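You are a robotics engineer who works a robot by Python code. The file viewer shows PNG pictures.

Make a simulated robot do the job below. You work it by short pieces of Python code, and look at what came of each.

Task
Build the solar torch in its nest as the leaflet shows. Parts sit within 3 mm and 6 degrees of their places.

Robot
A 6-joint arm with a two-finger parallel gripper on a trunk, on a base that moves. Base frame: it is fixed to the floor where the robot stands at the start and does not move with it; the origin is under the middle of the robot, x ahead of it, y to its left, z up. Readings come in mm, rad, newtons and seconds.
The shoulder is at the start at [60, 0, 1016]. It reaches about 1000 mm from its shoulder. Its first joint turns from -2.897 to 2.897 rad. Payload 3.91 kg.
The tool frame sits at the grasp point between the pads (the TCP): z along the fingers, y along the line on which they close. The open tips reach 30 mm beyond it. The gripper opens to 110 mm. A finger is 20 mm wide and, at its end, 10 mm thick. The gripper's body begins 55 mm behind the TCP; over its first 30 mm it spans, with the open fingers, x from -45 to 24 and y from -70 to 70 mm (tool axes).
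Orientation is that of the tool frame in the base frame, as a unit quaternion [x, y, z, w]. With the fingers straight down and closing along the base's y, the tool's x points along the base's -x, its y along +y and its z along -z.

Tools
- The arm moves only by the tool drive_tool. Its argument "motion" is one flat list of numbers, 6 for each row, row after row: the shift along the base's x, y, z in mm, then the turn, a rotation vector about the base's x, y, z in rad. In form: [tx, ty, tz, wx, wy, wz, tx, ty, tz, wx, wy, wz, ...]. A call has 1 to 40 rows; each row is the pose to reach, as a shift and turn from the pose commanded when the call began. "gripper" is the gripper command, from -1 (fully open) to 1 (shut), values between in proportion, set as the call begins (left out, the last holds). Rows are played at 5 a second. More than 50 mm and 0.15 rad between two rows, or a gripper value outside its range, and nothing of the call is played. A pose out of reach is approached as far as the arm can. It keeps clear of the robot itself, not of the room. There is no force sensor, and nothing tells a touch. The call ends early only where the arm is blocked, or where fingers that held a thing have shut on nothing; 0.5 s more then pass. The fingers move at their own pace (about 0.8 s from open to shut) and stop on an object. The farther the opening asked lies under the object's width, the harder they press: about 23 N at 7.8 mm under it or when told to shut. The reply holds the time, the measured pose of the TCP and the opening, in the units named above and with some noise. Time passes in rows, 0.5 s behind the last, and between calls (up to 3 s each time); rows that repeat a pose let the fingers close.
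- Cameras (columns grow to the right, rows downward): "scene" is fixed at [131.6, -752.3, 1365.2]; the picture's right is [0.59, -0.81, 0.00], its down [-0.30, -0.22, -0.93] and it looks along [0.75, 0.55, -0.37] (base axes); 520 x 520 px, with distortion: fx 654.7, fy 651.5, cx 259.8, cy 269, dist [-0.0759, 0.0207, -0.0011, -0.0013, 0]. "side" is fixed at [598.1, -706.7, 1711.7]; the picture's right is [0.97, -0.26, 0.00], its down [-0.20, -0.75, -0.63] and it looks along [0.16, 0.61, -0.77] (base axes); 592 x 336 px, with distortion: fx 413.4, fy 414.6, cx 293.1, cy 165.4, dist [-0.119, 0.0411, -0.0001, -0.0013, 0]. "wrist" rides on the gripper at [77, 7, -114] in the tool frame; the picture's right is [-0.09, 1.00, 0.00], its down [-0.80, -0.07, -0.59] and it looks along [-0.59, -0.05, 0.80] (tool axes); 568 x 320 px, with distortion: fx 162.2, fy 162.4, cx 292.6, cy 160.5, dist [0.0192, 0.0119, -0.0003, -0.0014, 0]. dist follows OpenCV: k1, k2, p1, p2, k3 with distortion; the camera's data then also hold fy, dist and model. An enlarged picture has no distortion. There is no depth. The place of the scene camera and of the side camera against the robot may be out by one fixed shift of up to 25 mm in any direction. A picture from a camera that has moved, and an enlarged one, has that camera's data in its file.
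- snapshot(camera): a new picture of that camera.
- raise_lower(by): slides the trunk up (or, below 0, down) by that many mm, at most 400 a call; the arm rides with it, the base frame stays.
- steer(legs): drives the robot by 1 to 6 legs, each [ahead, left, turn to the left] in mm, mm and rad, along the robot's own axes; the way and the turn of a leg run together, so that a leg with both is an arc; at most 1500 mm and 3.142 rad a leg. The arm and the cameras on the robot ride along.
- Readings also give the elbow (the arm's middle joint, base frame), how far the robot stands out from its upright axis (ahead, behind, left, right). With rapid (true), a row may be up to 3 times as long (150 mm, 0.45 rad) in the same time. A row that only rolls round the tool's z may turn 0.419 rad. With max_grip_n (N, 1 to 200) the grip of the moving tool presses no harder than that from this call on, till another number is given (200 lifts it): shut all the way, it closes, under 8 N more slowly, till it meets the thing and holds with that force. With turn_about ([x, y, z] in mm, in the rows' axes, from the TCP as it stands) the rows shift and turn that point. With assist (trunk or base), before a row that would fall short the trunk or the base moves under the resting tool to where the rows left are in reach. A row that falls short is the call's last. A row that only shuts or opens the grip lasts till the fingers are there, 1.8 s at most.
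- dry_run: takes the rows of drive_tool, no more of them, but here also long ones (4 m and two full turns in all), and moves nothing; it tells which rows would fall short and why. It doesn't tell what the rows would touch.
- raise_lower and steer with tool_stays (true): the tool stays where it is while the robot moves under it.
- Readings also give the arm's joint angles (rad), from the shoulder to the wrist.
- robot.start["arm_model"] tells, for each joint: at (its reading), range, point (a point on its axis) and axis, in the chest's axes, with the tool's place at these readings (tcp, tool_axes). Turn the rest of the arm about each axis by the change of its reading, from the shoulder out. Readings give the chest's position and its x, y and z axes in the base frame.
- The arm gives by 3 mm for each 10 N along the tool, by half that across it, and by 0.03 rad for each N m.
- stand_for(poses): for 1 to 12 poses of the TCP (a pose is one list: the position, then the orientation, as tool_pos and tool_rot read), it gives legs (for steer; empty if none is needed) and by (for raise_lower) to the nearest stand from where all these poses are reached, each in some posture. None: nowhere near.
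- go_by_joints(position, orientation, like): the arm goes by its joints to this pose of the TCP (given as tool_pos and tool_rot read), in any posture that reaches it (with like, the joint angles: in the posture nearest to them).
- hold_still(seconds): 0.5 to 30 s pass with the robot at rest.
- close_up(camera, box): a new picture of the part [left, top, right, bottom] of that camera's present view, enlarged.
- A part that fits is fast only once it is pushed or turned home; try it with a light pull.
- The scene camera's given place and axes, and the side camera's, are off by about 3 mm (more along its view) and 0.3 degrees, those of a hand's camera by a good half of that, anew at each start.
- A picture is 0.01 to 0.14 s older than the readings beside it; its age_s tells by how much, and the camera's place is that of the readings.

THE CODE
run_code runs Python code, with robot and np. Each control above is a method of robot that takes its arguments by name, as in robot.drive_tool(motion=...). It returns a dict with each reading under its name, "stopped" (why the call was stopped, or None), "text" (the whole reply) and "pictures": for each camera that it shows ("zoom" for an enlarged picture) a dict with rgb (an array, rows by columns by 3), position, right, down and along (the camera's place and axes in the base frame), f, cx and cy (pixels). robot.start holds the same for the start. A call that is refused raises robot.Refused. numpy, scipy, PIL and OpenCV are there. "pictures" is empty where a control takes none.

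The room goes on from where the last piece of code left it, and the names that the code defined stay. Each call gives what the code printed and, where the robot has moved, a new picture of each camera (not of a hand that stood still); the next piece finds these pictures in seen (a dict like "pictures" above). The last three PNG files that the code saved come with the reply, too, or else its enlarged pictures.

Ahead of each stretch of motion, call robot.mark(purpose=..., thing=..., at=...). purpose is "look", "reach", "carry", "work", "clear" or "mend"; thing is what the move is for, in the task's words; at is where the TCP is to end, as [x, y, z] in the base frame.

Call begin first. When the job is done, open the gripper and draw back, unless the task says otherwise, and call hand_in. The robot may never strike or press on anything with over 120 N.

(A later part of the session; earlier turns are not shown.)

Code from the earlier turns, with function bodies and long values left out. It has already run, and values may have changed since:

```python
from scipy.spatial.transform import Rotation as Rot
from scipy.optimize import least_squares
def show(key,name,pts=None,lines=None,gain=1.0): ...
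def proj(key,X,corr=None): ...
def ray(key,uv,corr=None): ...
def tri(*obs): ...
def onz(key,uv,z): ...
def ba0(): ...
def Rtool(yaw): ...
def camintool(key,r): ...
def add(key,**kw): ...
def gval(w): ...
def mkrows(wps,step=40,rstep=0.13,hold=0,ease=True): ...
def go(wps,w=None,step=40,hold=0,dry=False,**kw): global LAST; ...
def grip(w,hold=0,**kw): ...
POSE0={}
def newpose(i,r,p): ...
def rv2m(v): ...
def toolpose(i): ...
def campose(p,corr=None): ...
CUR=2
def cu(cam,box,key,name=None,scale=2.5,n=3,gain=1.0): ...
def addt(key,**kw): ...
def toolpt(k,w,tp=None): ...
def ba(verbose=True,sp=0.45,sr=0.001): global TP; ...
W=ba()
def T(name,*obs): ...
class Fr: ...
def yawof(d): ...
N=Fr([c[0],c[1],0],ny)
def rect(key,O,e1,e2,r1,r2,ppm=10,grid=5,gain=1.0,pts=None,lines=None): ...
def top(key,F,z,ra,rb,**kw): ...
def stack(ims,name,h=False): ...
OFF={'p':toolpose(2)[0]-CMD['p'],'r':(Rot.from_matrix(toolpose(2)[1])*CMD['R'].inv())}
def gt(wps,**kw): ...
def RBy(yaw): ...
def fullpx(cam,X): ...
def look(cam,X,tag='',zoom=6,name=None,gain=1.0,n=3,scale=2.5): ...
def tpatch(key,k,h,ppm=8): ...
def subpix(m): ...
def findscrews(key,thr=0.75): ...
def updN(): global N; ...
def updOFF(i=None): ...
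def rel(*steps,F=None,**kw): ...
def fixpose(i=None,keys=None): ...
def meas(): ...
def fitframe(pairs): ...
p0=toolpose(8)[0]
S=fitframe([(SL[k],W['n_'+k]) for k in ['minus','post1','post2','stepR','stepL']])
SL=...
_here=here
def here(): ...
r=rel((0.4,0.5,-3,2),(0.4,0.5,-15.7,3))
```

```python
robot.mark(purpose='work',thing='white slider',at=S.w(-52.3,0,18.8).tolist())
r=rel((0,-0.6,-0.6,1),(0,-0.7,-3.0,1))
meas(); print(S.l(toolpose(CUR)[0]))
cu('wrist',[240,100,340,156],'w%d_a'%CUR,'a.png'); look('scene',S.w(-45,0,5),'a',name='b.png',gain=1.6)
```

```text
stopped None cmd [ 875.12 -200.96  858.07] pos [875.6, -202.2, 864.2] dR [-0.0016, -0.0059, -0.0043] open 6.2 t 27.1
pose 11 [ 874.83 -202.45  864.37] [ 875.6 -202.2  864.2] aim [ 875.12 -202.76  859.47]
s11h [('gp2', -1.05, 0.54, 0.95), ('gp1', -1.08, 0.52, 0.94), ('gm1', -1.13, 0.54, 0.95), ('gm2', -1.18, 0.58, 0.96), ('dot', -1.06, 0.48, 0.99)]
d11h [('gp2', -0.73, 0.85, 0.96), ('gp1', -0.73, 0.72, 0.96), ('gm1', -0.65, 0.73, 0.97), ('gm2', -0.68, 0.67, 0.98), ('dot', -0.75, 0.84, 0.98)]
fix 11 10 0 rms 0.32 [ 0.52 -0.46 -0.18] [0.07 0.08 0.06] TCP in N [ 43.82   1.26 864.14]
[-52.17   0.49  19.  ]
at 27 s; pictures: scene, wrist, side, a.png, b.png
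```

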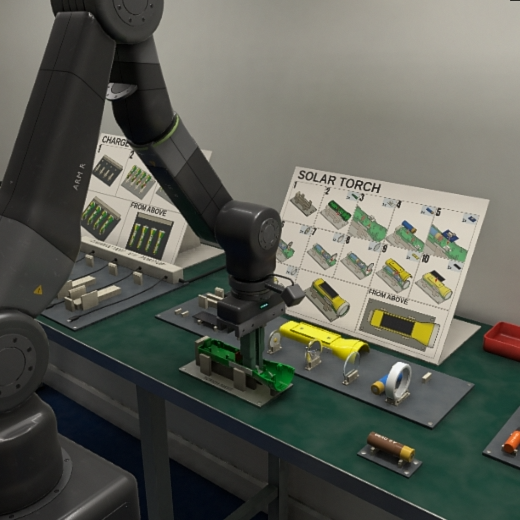

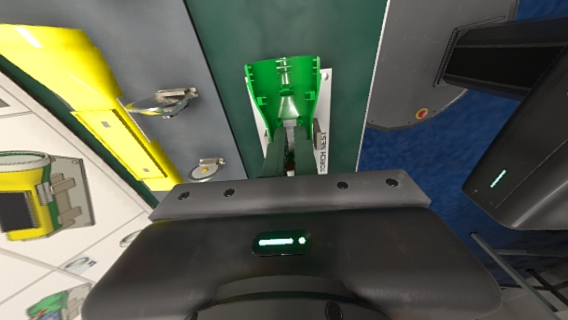

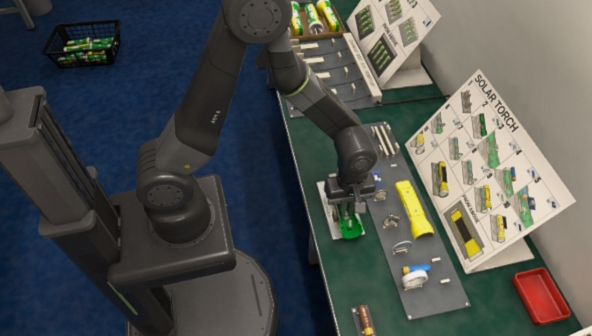

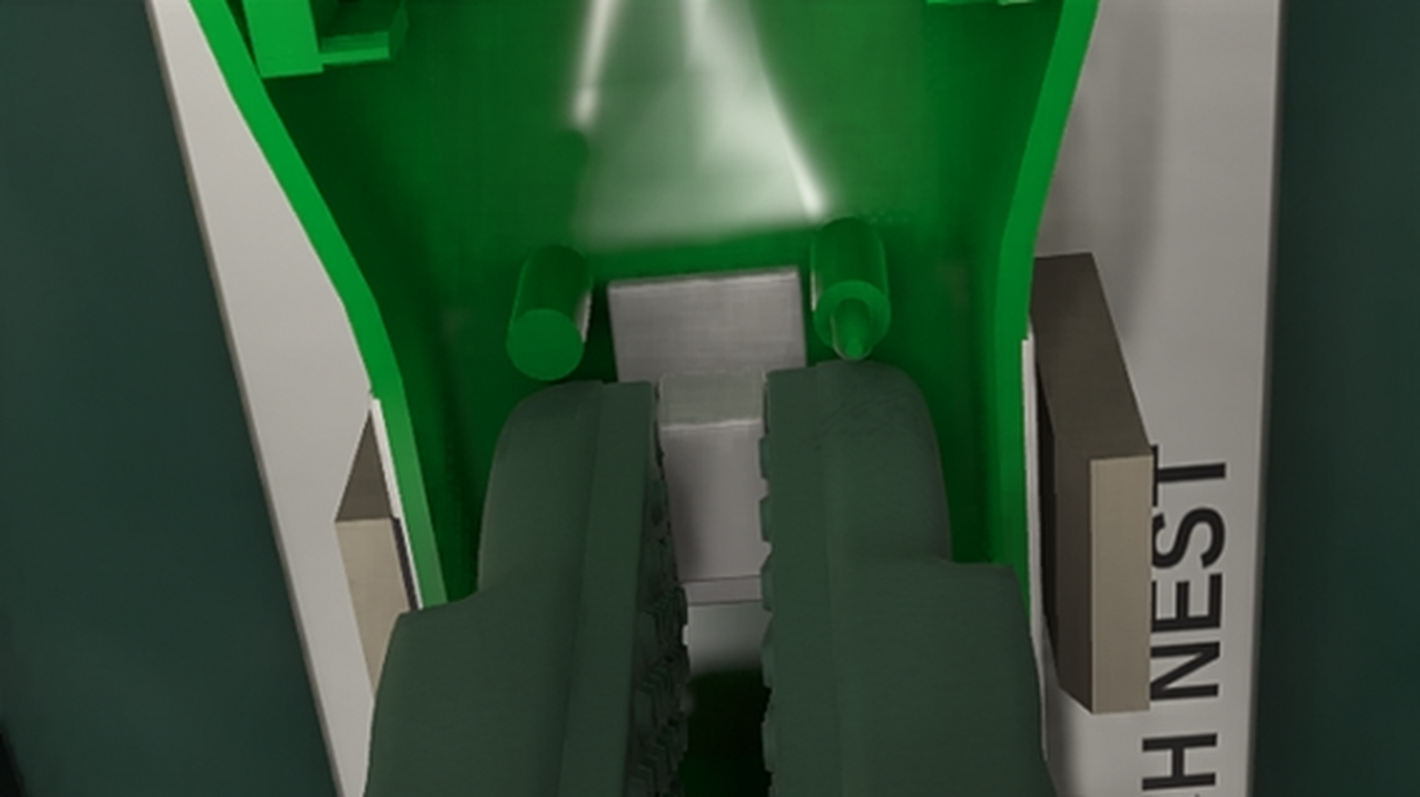

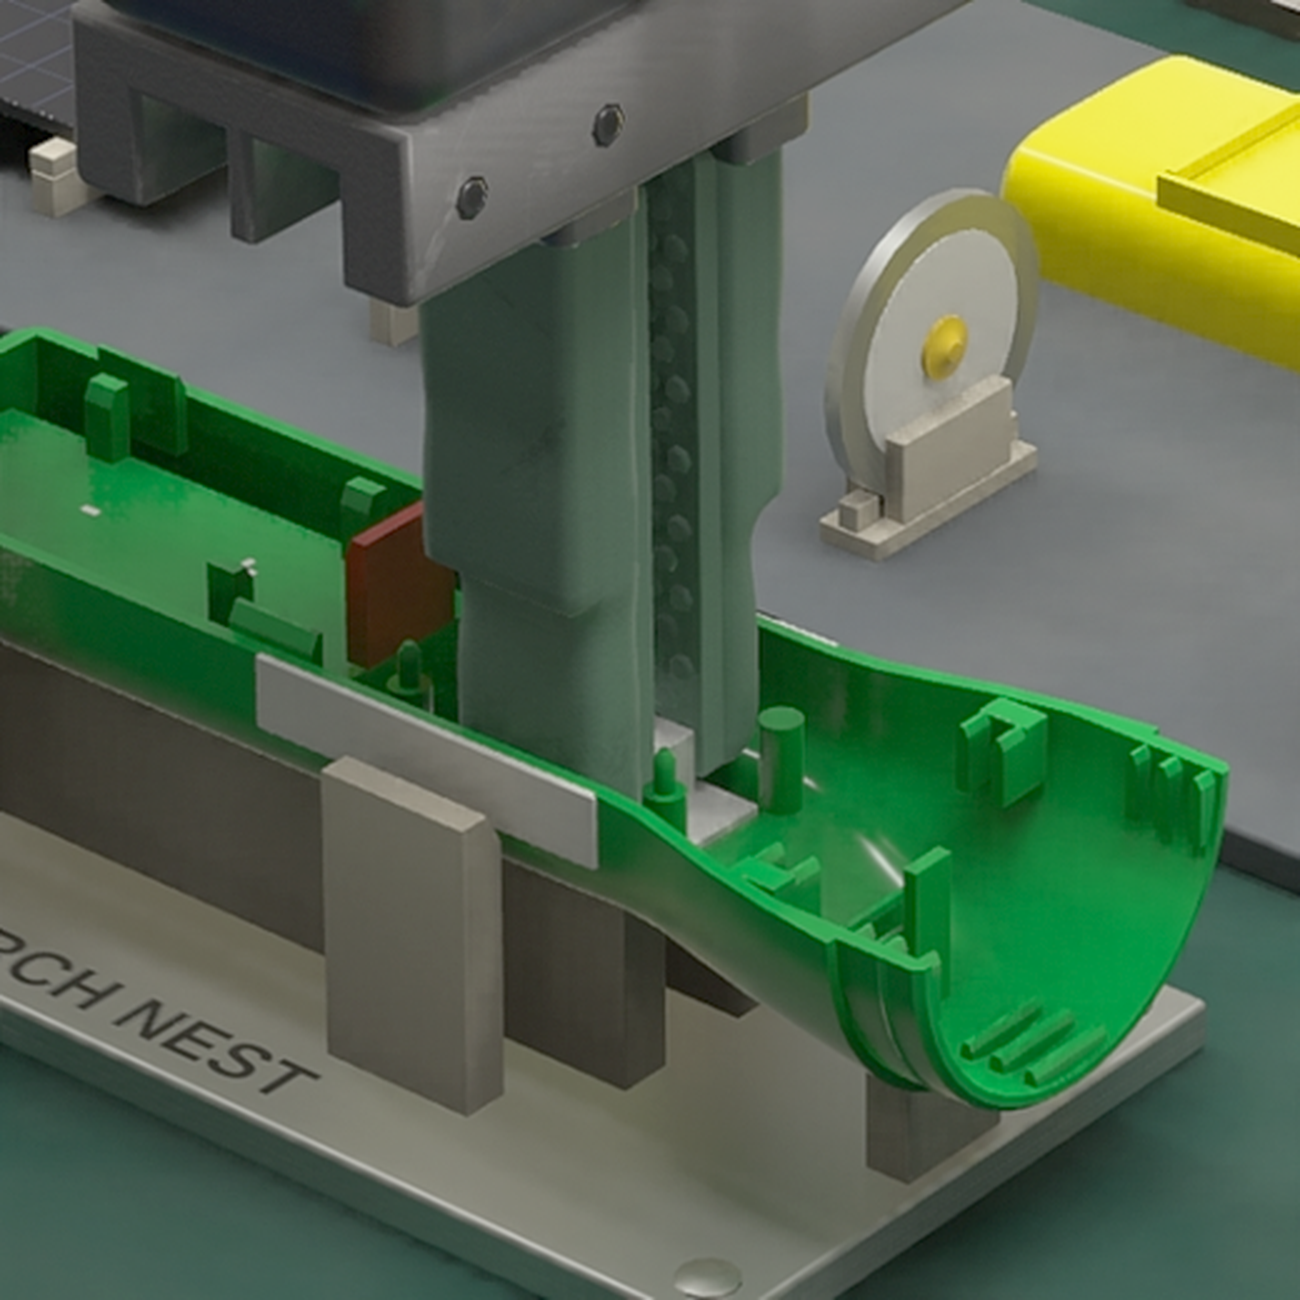

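```python
X=T('nub',('s_z',(709,978)),('d_z',(483,447)),('w1_tray',(537,260))); print(N.l(X))
def linedist(o,d,p,u):
    n=np.cross(d,u); return abs((p-o)@n)/np.linalg.norm(n)
sil=[('d_z',(520,389)),('d_z',(640,375)),('d_z',(830,355)),('d_z',(860,468)),('d_z',(520,505)),('s_z',(720,848)),('s_z',(950,693)),('s_z',(830,1032)),('s_z',(1150,810)),('w1_tray',(560,342))]
def res(x):
    u=np.array([np.cos(x[3]),np.sin(x[3]),0]); return np.r_[[linedist(*ray(k,uv),x[:3],u)-x[4] for k,uv in sil],(x[:3]-X)*0.7]
s=least_squares(res,np.r_[X,-0.15,9]); print(s.x,np.degrees(s.x[3]),s.fun)
bn=s.x[:3]; byaw=s.x[3]; br=s.x[4]; bu=np.array([np.cos(byaw),np.sin(byaw),0])
def circle(c,n,r,m=48):
    n=np.array(n,float); e1=np.cross(n,[0,0,1]); e1/=np.linalg.norm(e1); e2=np.cross(n,e1)
    return [c+r*(np.cos(t)*e1+np.sin(t)*e2) for t in np.linspace(0,2*np.pi,m)]
def fitcircle(pts,c0,r0,free=False):
    def res(x):
        n=N.R@np.array([1,x[4],x[5]]); n/=np.linalg.norm(n); out=[]
        for k,uv in pts:
            C=np.array([proj(k,q) for q in circle(x[:3],n,x[3],90)]); a=C[:-1]; b=C[1:]-a; t=np.clip(((uv-a)*b).sum(1)/(b*b).sum(1),0,1); e=a+t[:,None]*b-uv; i=np.argmin((e*e).sum(1))
            out.append(np.sign(b[i,0]*e[i,1]-b[i,1]*e[i,0])*np.linalg.norm(e[i]))
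        return np.r_[out,x[4:]/(0.05 if free else 0.002)]
    s=least_squares(res,np.r_[c0,r0,0,0],x_scale=[1,1,1,1,.03,.03]); print('circle',N.l(s.x[:3]),'r',s.x[3].round(2),'tilt',np.degrees(s.x[4:]),'res',np.abs(s.fun).max().round(1)); return s.x
bz=fitcircle([('s_z',(1290,533)),('s_z',(1361,680)),('s_z',(1035,1000)),('s_z',(1100,1160)),('s_z',(1130,690)),('s_z',(1315,910)),('d_z',(851,552)),('d_z',(499,650)),('d_z',(580,685)),('d_z',(780,519)),('d_z',(620,548)),('d_z',(750,640))],N.w(245,125,835),29,free=True)
a=N.R[:,0]
L=[circle(bn+bu*1.3,bu,br),circle(bn+bu*67,bu,br),circle(bz[:3],a,bz[3]),circle(bz[:3]-a*14,a,bz[3])]
show('d_z','a.png',lines=L); show('s_z','b.png',lines=L); show('w1_tray','c.png',lines=L)
print(N.l(bn),N.l(bn+bu*67))
```

```text
nub [ 959.94 -377.71  814.61] [0.49, 0.55, 0.29]
[212.82  96.83 814.61]
[ 959.9  -377.98  814.22   -0.14    9.26] -8.023000438596258 [ 0.04  0.17  0.03 -0.21 -0.34 -0.34 -0.11  0.37  0.19  0.2  -0.03 -0.19 -0.27]
circle [252.49 109.7  836.77] r 28.44 tilt [-0.48  0.36] res 9.9
[213.09  96.81 814.22] [218.1  163.63 814.22]
at 27 s; pictures: a.png, b.png, c.png
```

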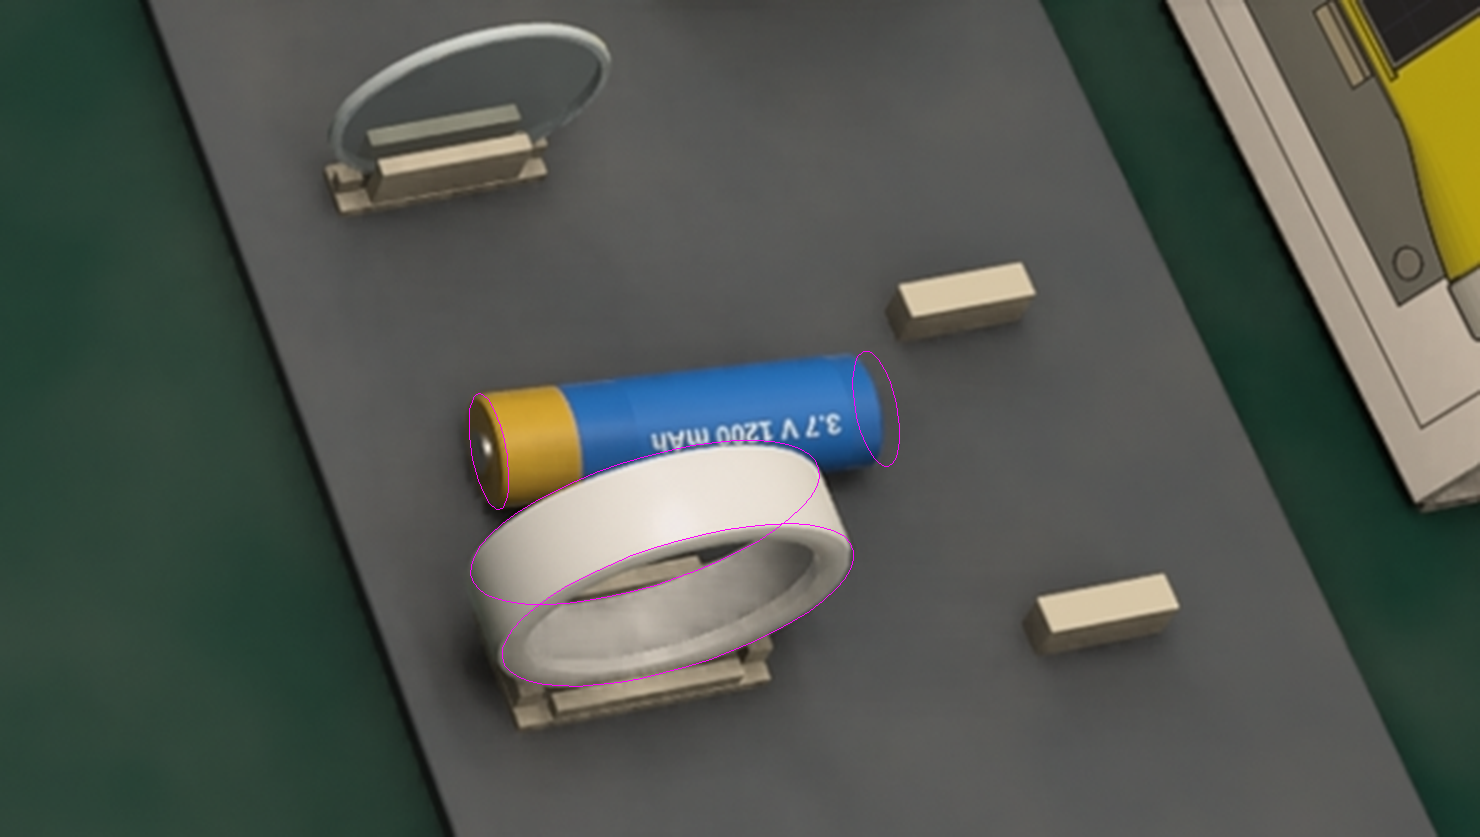

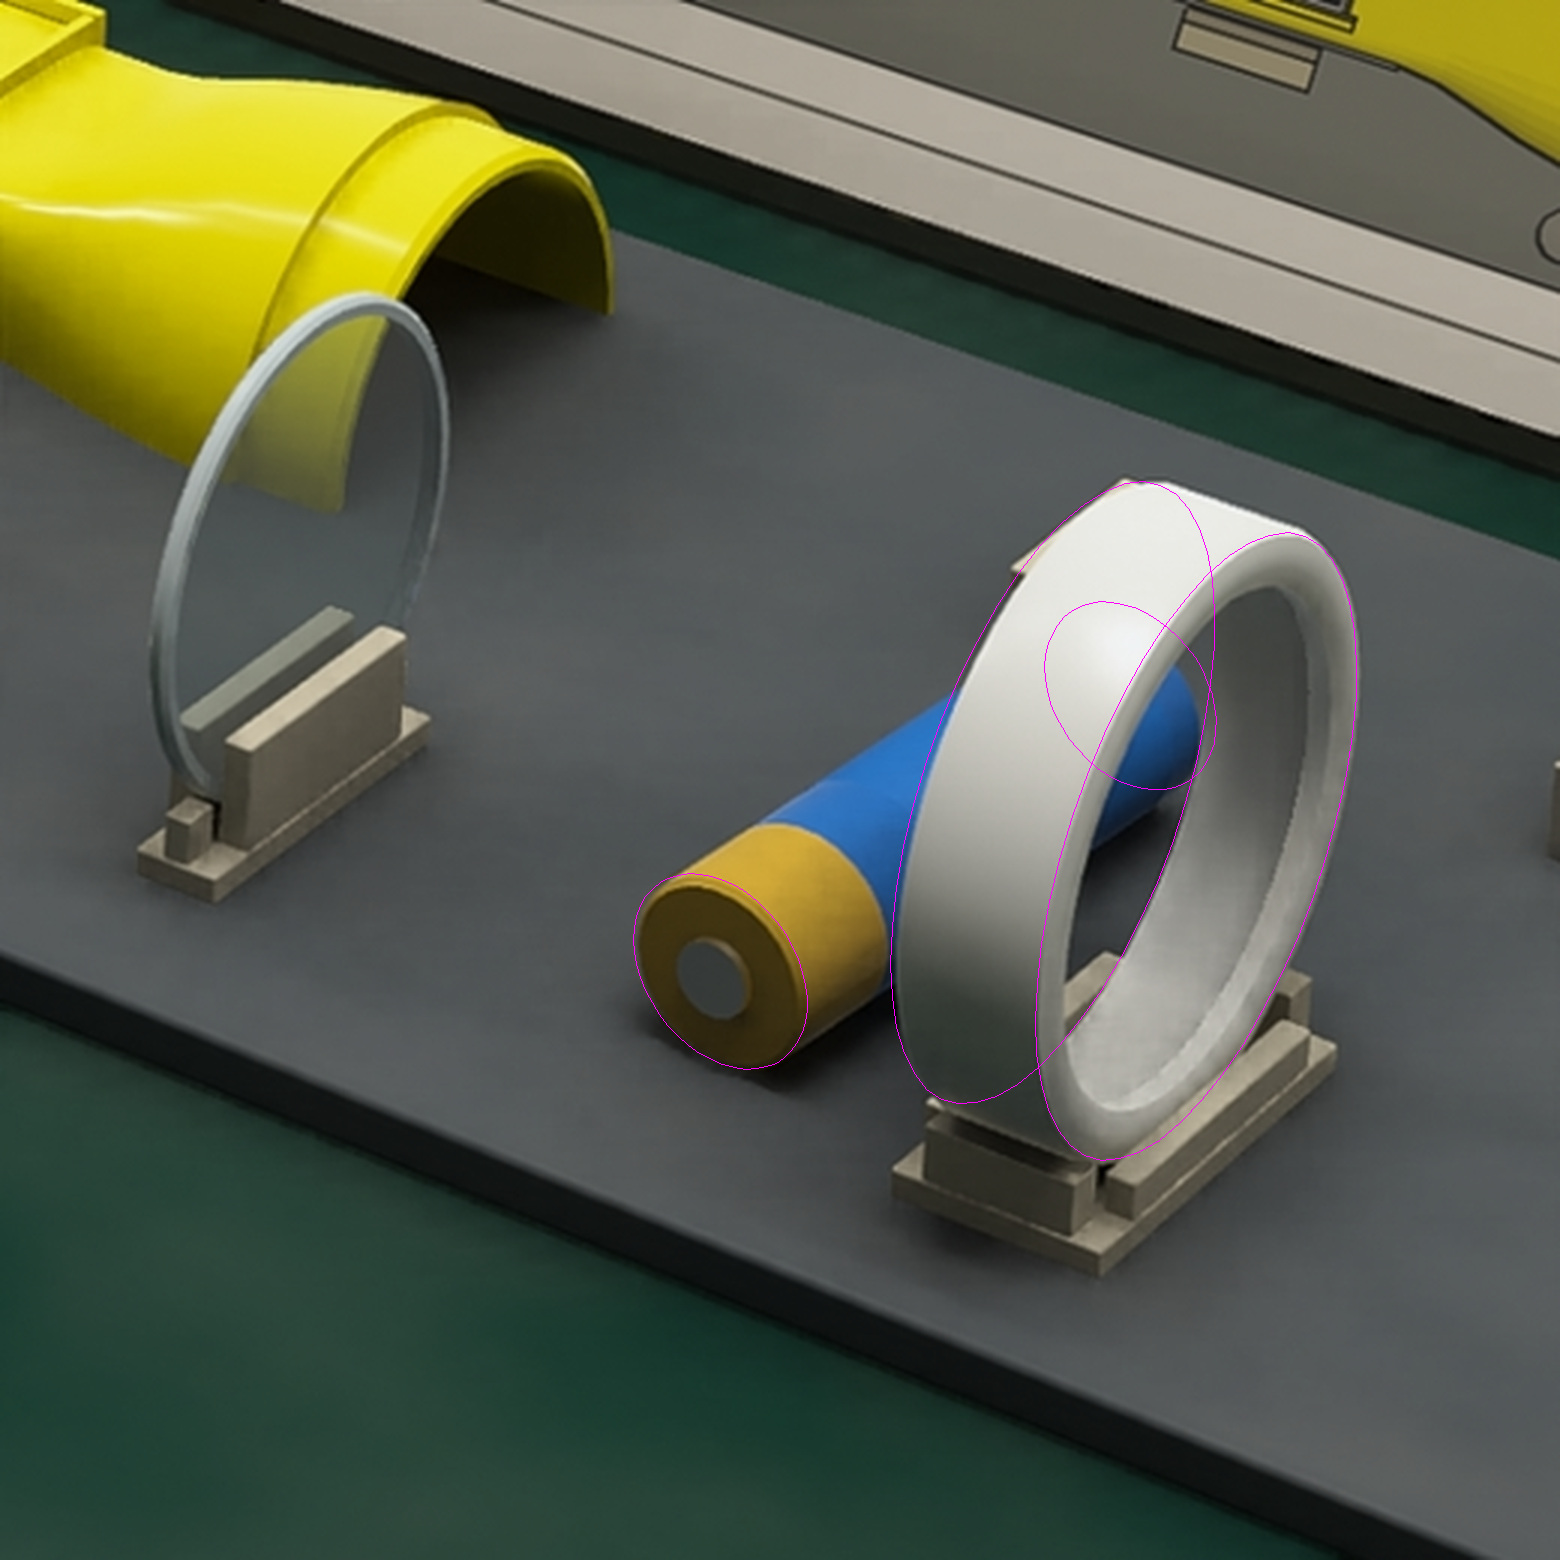

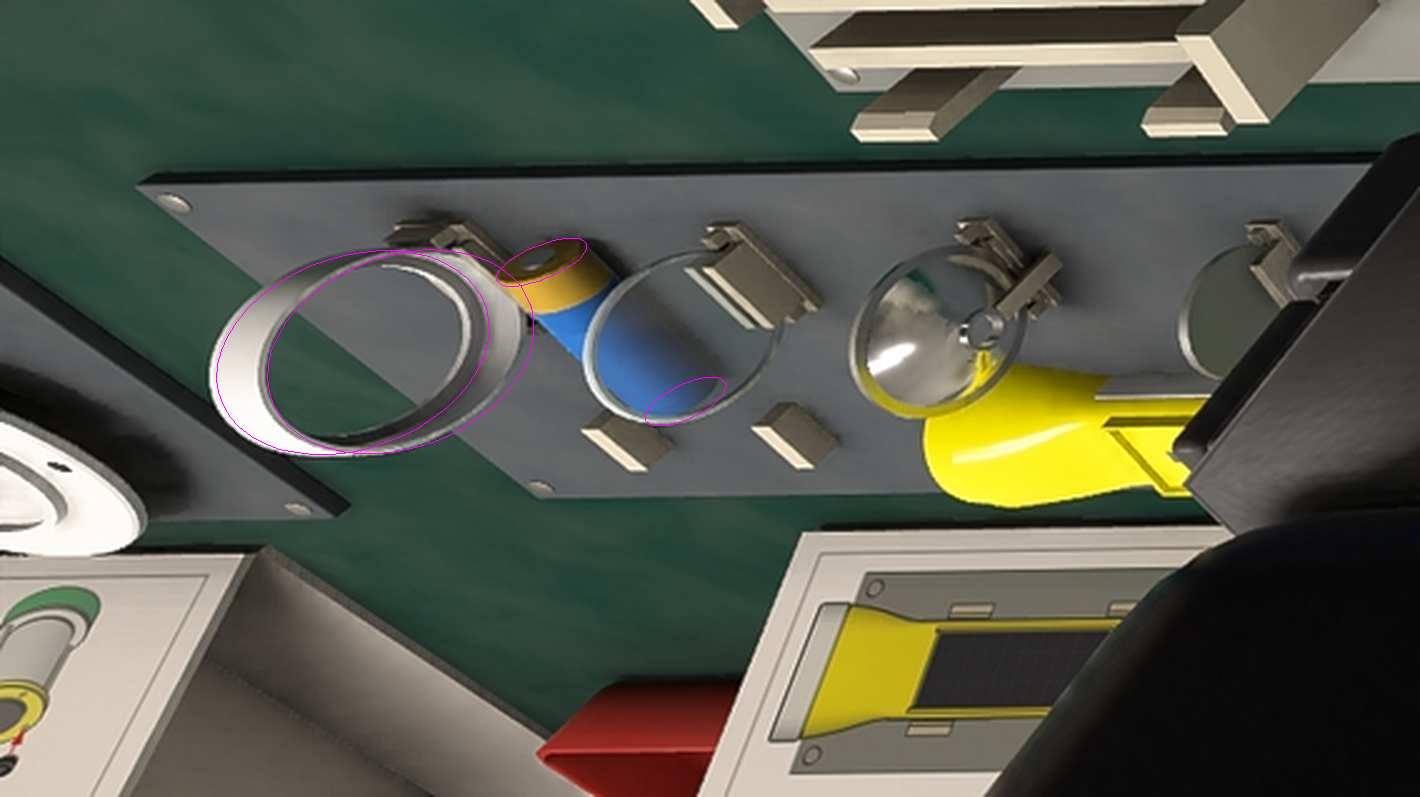

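```python
robot.mark(purpose='clear',thing='white slider',at=S.w(-52,0,55).tolist())
r=rel((0,0,2.0),w=12.6)
p0=S.w(-52.2,0.3,19)
def batR(yaw): return Rot.from_rotvec(-np.radians(12)*np.array([np.cos(yaw),np.sin(yaw),0]))*Rtool(yaw)
Rb=batR(byaw); up=-Rb.apply([0,0,1]); bg=bn+bu*39
OFF['p']=np.array([0.0,-2.0,2.0]); OFF['r']=Rot.from_rotvec([0.001,0.0,0.0])
wps=[(p0+[0,0,28],None,12),(p0+[6,-20,55],RBy(N.yaw-0.2),30),(bg+up*105+[-8,10,0],batR(byaw+0.1),40),(bg+up*80,Rb,12)]
gt(wps,dry=True)
robot.mark(purpose='reach',thing='blue battery',at=(bg+up*27.5).tolist())
r=gt(wps)
meas(); print(r['joint angles'])
cu('wrist',[230,70,350,138],'w%d_a'%CUR,'a.png'); look('side',S.w(-50,0,0),'a',name='b.png',gain=1.3); look('scene',S.w(-50,0,0),'a',name='c.png',gain=1.5)
```

```text
stopped None cmd [ 875.12 -200.96  860.07] pos [875.9, -203.5, 863.0] dR [-0.0001, -0.0045, -0.0043] open 11.8 t 27.7
22 every row is in reach
stopped None cmd [1000.84 -364.95  890.47] pos [1000.2, -368.8, 891.9] dR [-0.0002, 0.0032, -0.0032] open 12.4 t 32.8
pose 12 [1000.25 -368.62  891.24] [1000.2 -368.8  891.9] aim [1000.84 -366.95  892.47]
s12h [('gp2', -0.3, -0.02, 0.8), ('gp1', -0.6, -0.1, 0.76), ('gm1', -0.31, 0.1, 0.83), ('gm2', -0.31, 0.13, 0.85), ('dot', -0.13, -0.0, 0.98)]
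d12h [('gp2', 0.34, -0.38, 0.89), ('gp1', 0.4, -0.76, 0.83), ('gm1', 0.66, -0.07, 0.94), ('gm2', 0.72, 0.03, 0.92), ('dot', 0.74, -0.09, 0.91)]
fix 12 10 0 rms 2.24 [ 0.24  0.12 -0.03] [ 0.52 -0.65 -0.84] TCP in N [201.04 136.69 891.41]
[0.264, 0.864, 0.0, 1.34, -0.262, 0.93, 0.033]
at 33 s; pictures: scene, wrist, side, a.png, b.png, c.png
```

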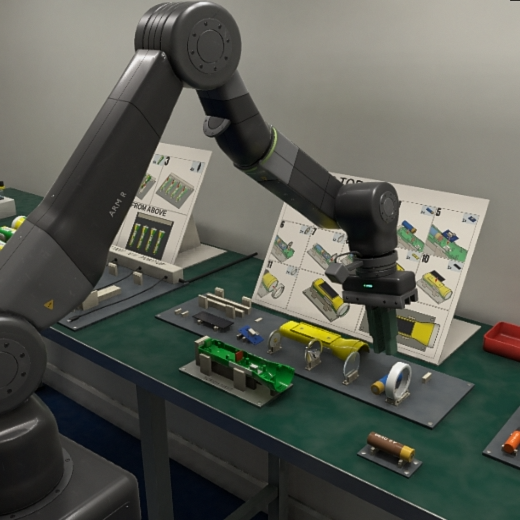

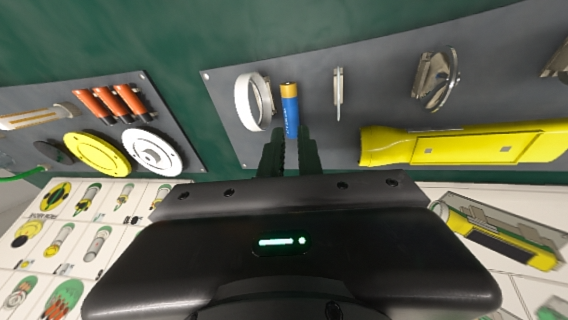

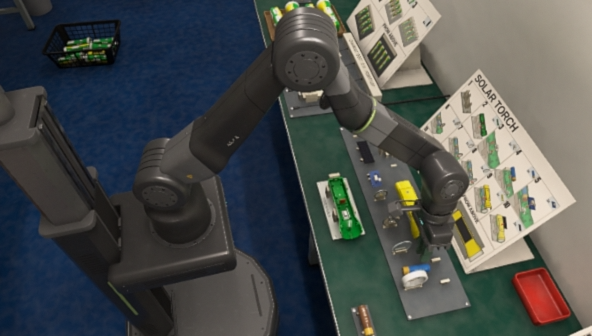

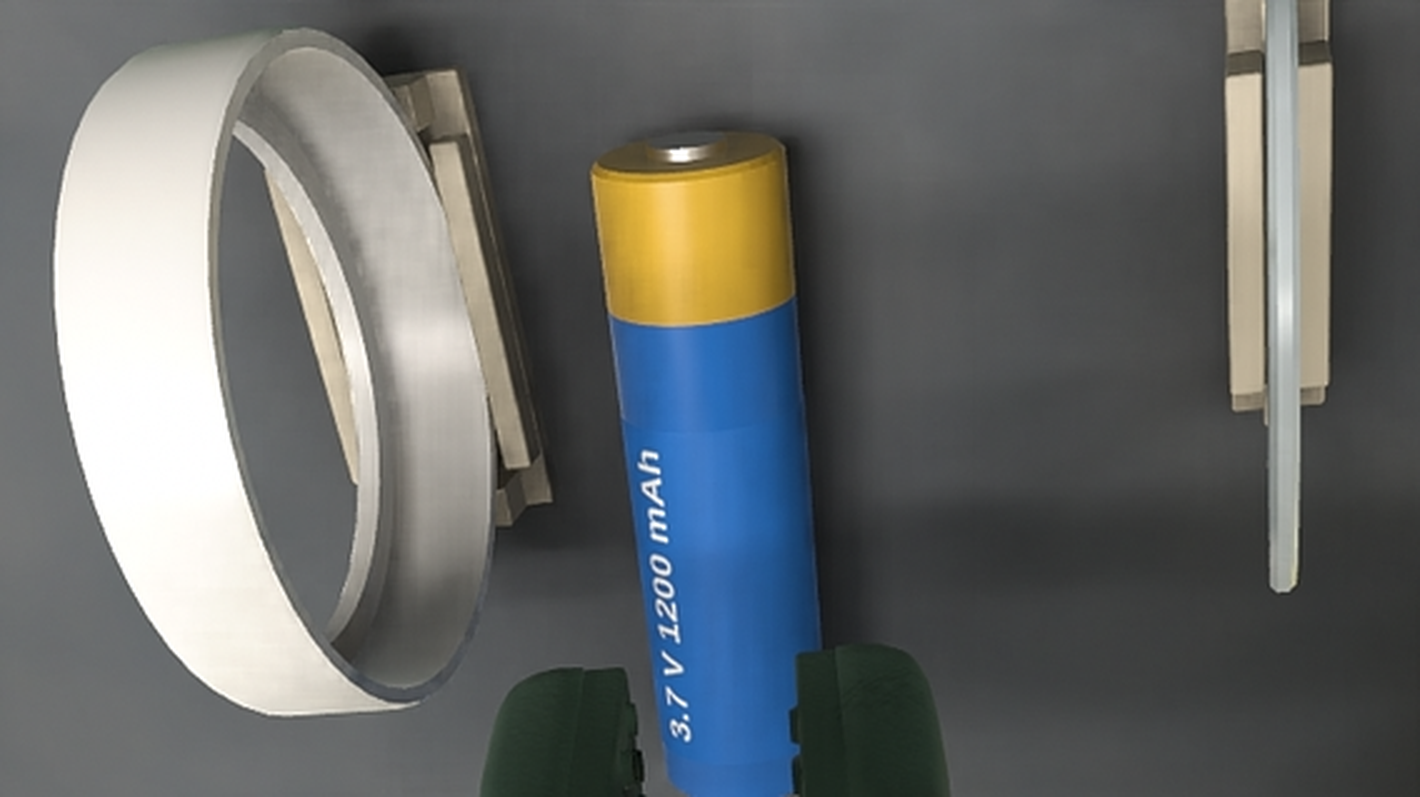

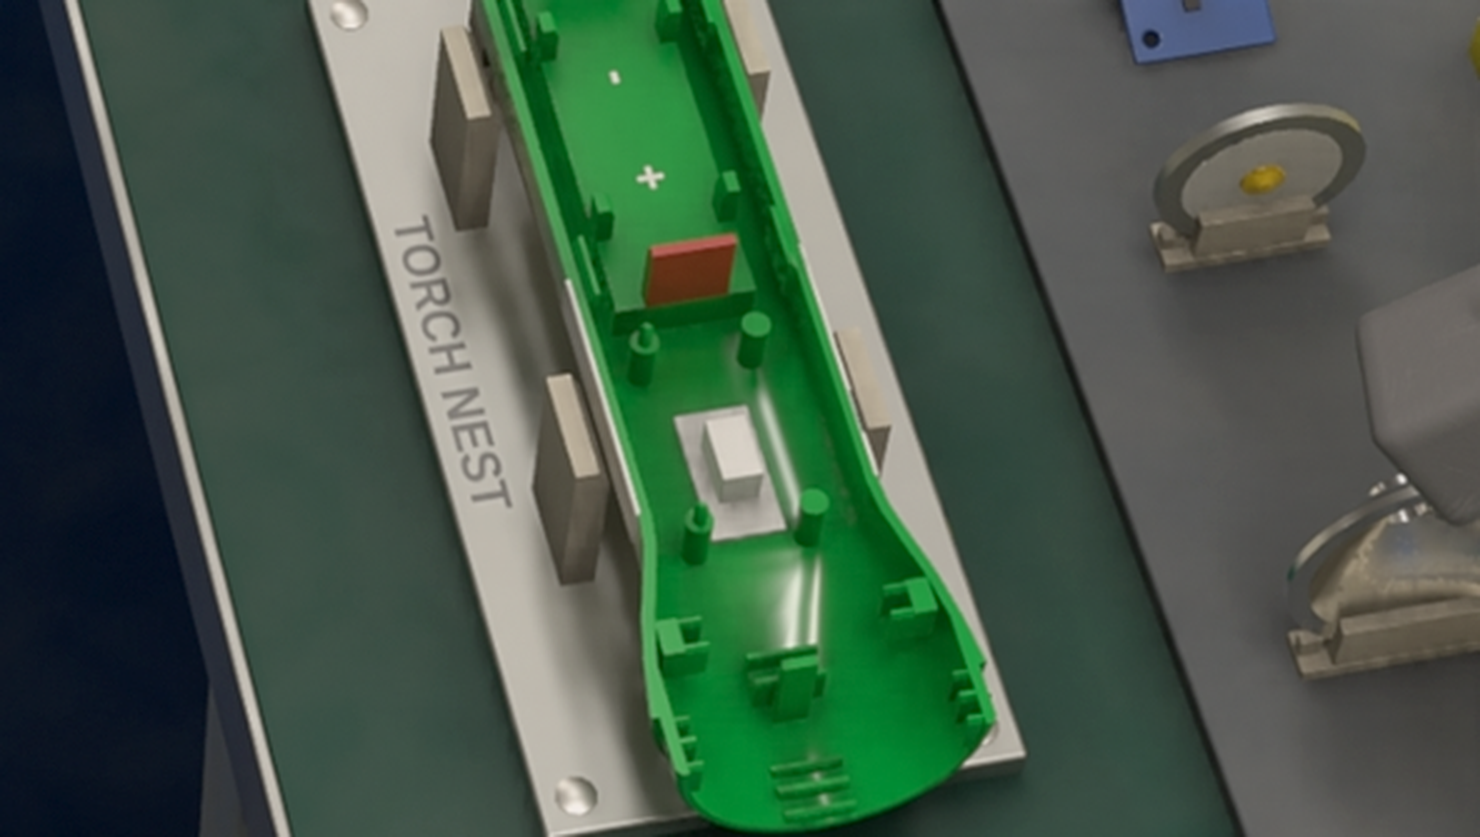

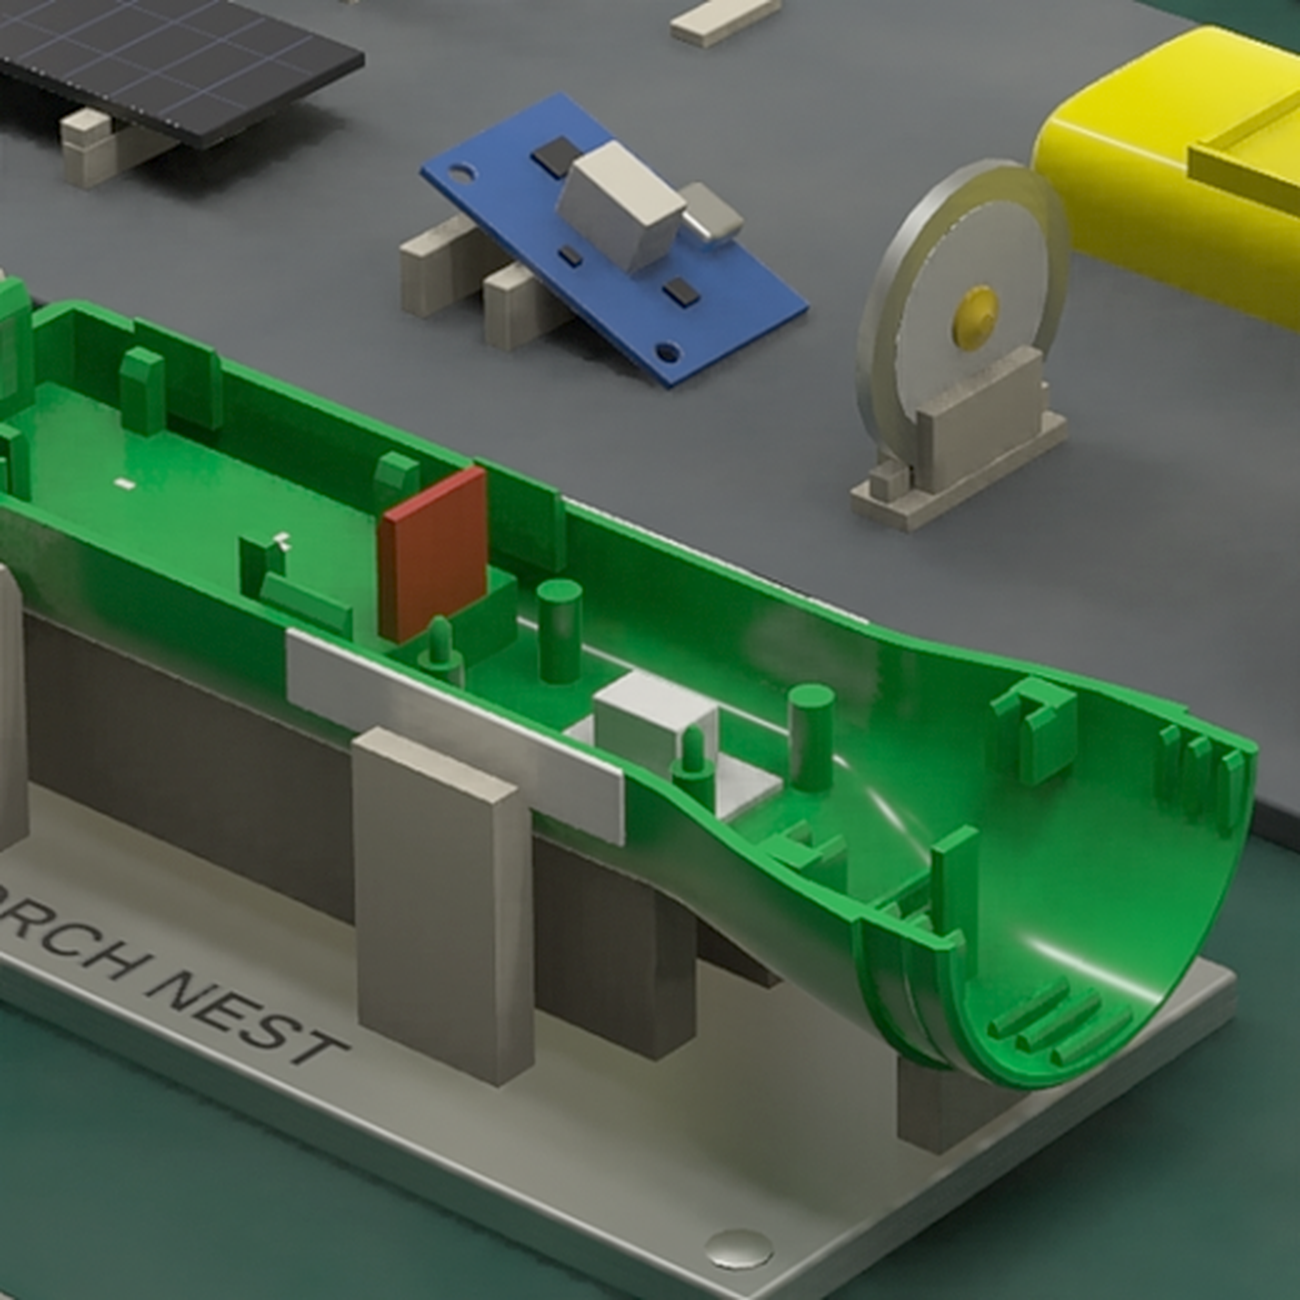

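```python
cu('wrist',[150,62,350,175],'w12_b','a.png'); cu('wrist',[350,105,568,228],'w12_y','b.png'); cu('wrist',[380,40,515,116],'w12_r','c.png')
```

```text
at 33 s; pictures: a.png, b.png, c.png
```

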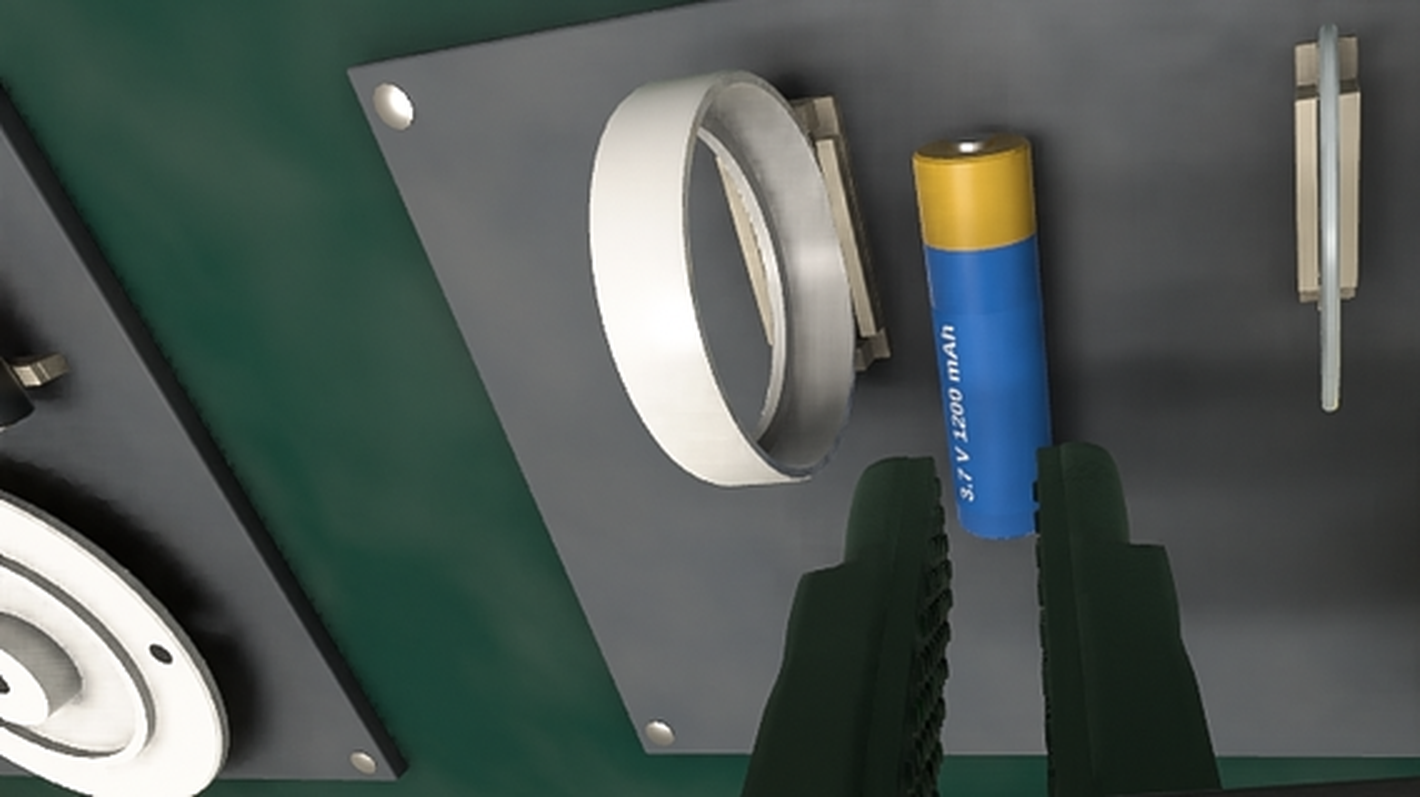

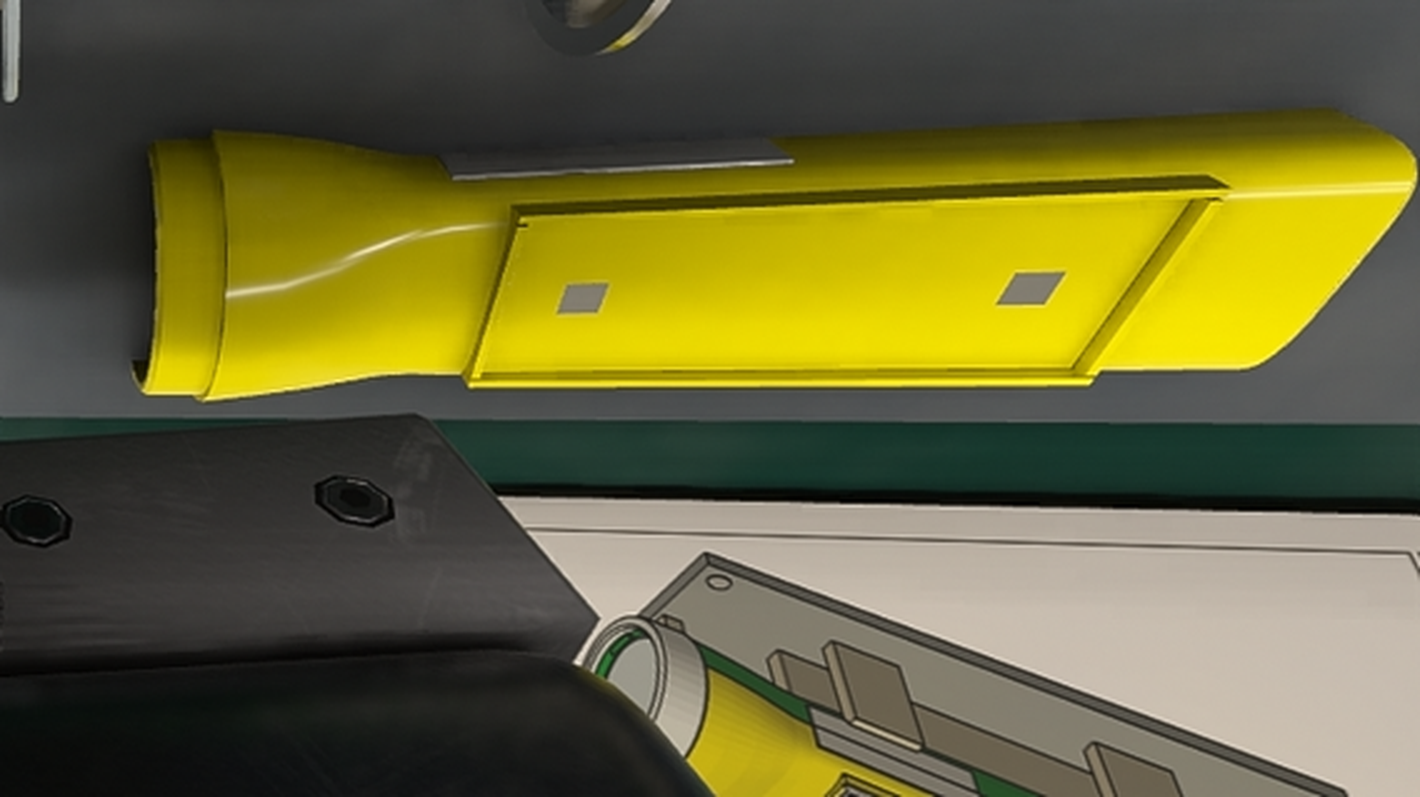

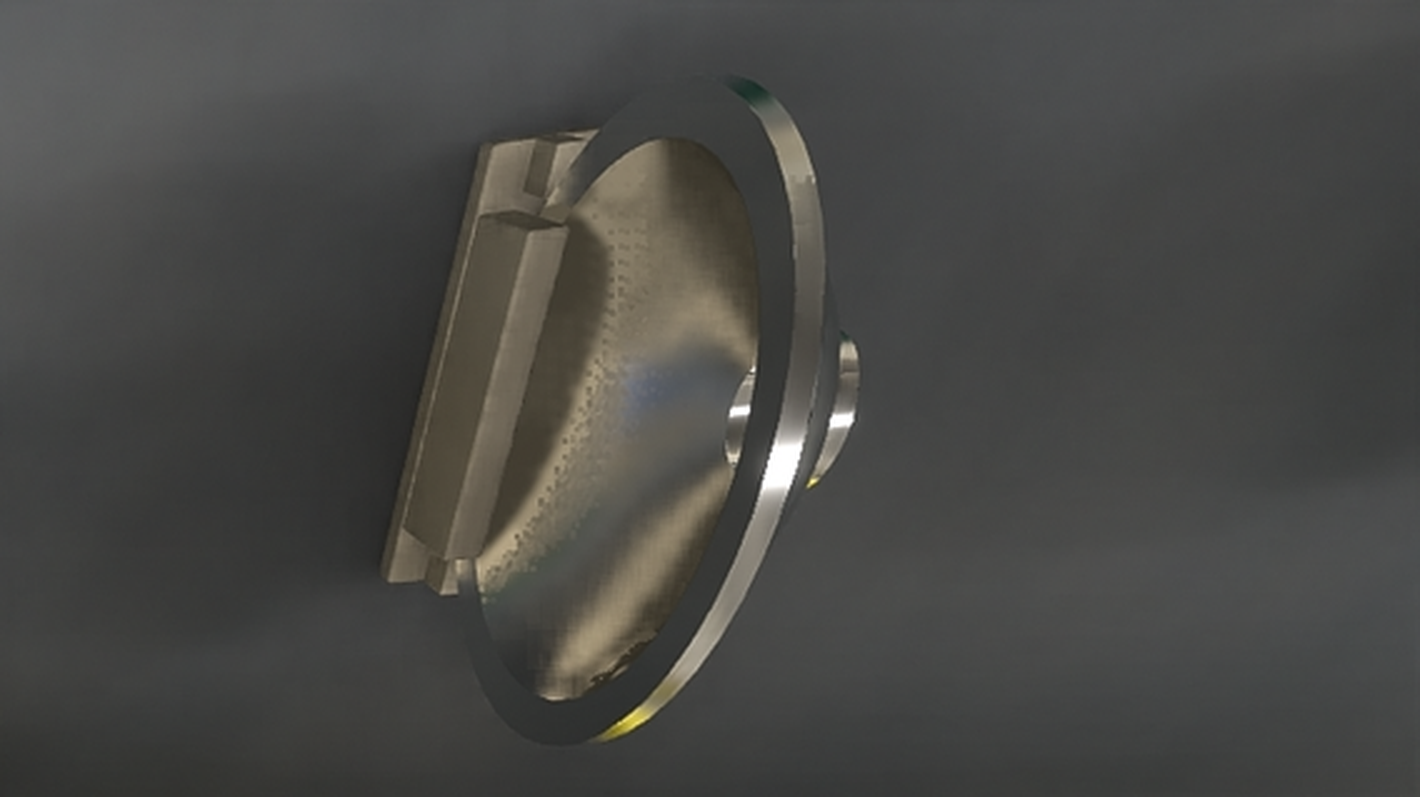

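```python
show('s12h','a.png',gain=1.7); show('d12h','b.png',gain=1.7); t,R=toolpose(12); look('scene',t+R@[0,0,-10],'f',name='c.png',gain=1.7)
```

```text
at 33 s; pictures: a.png, b.png, c.png
```

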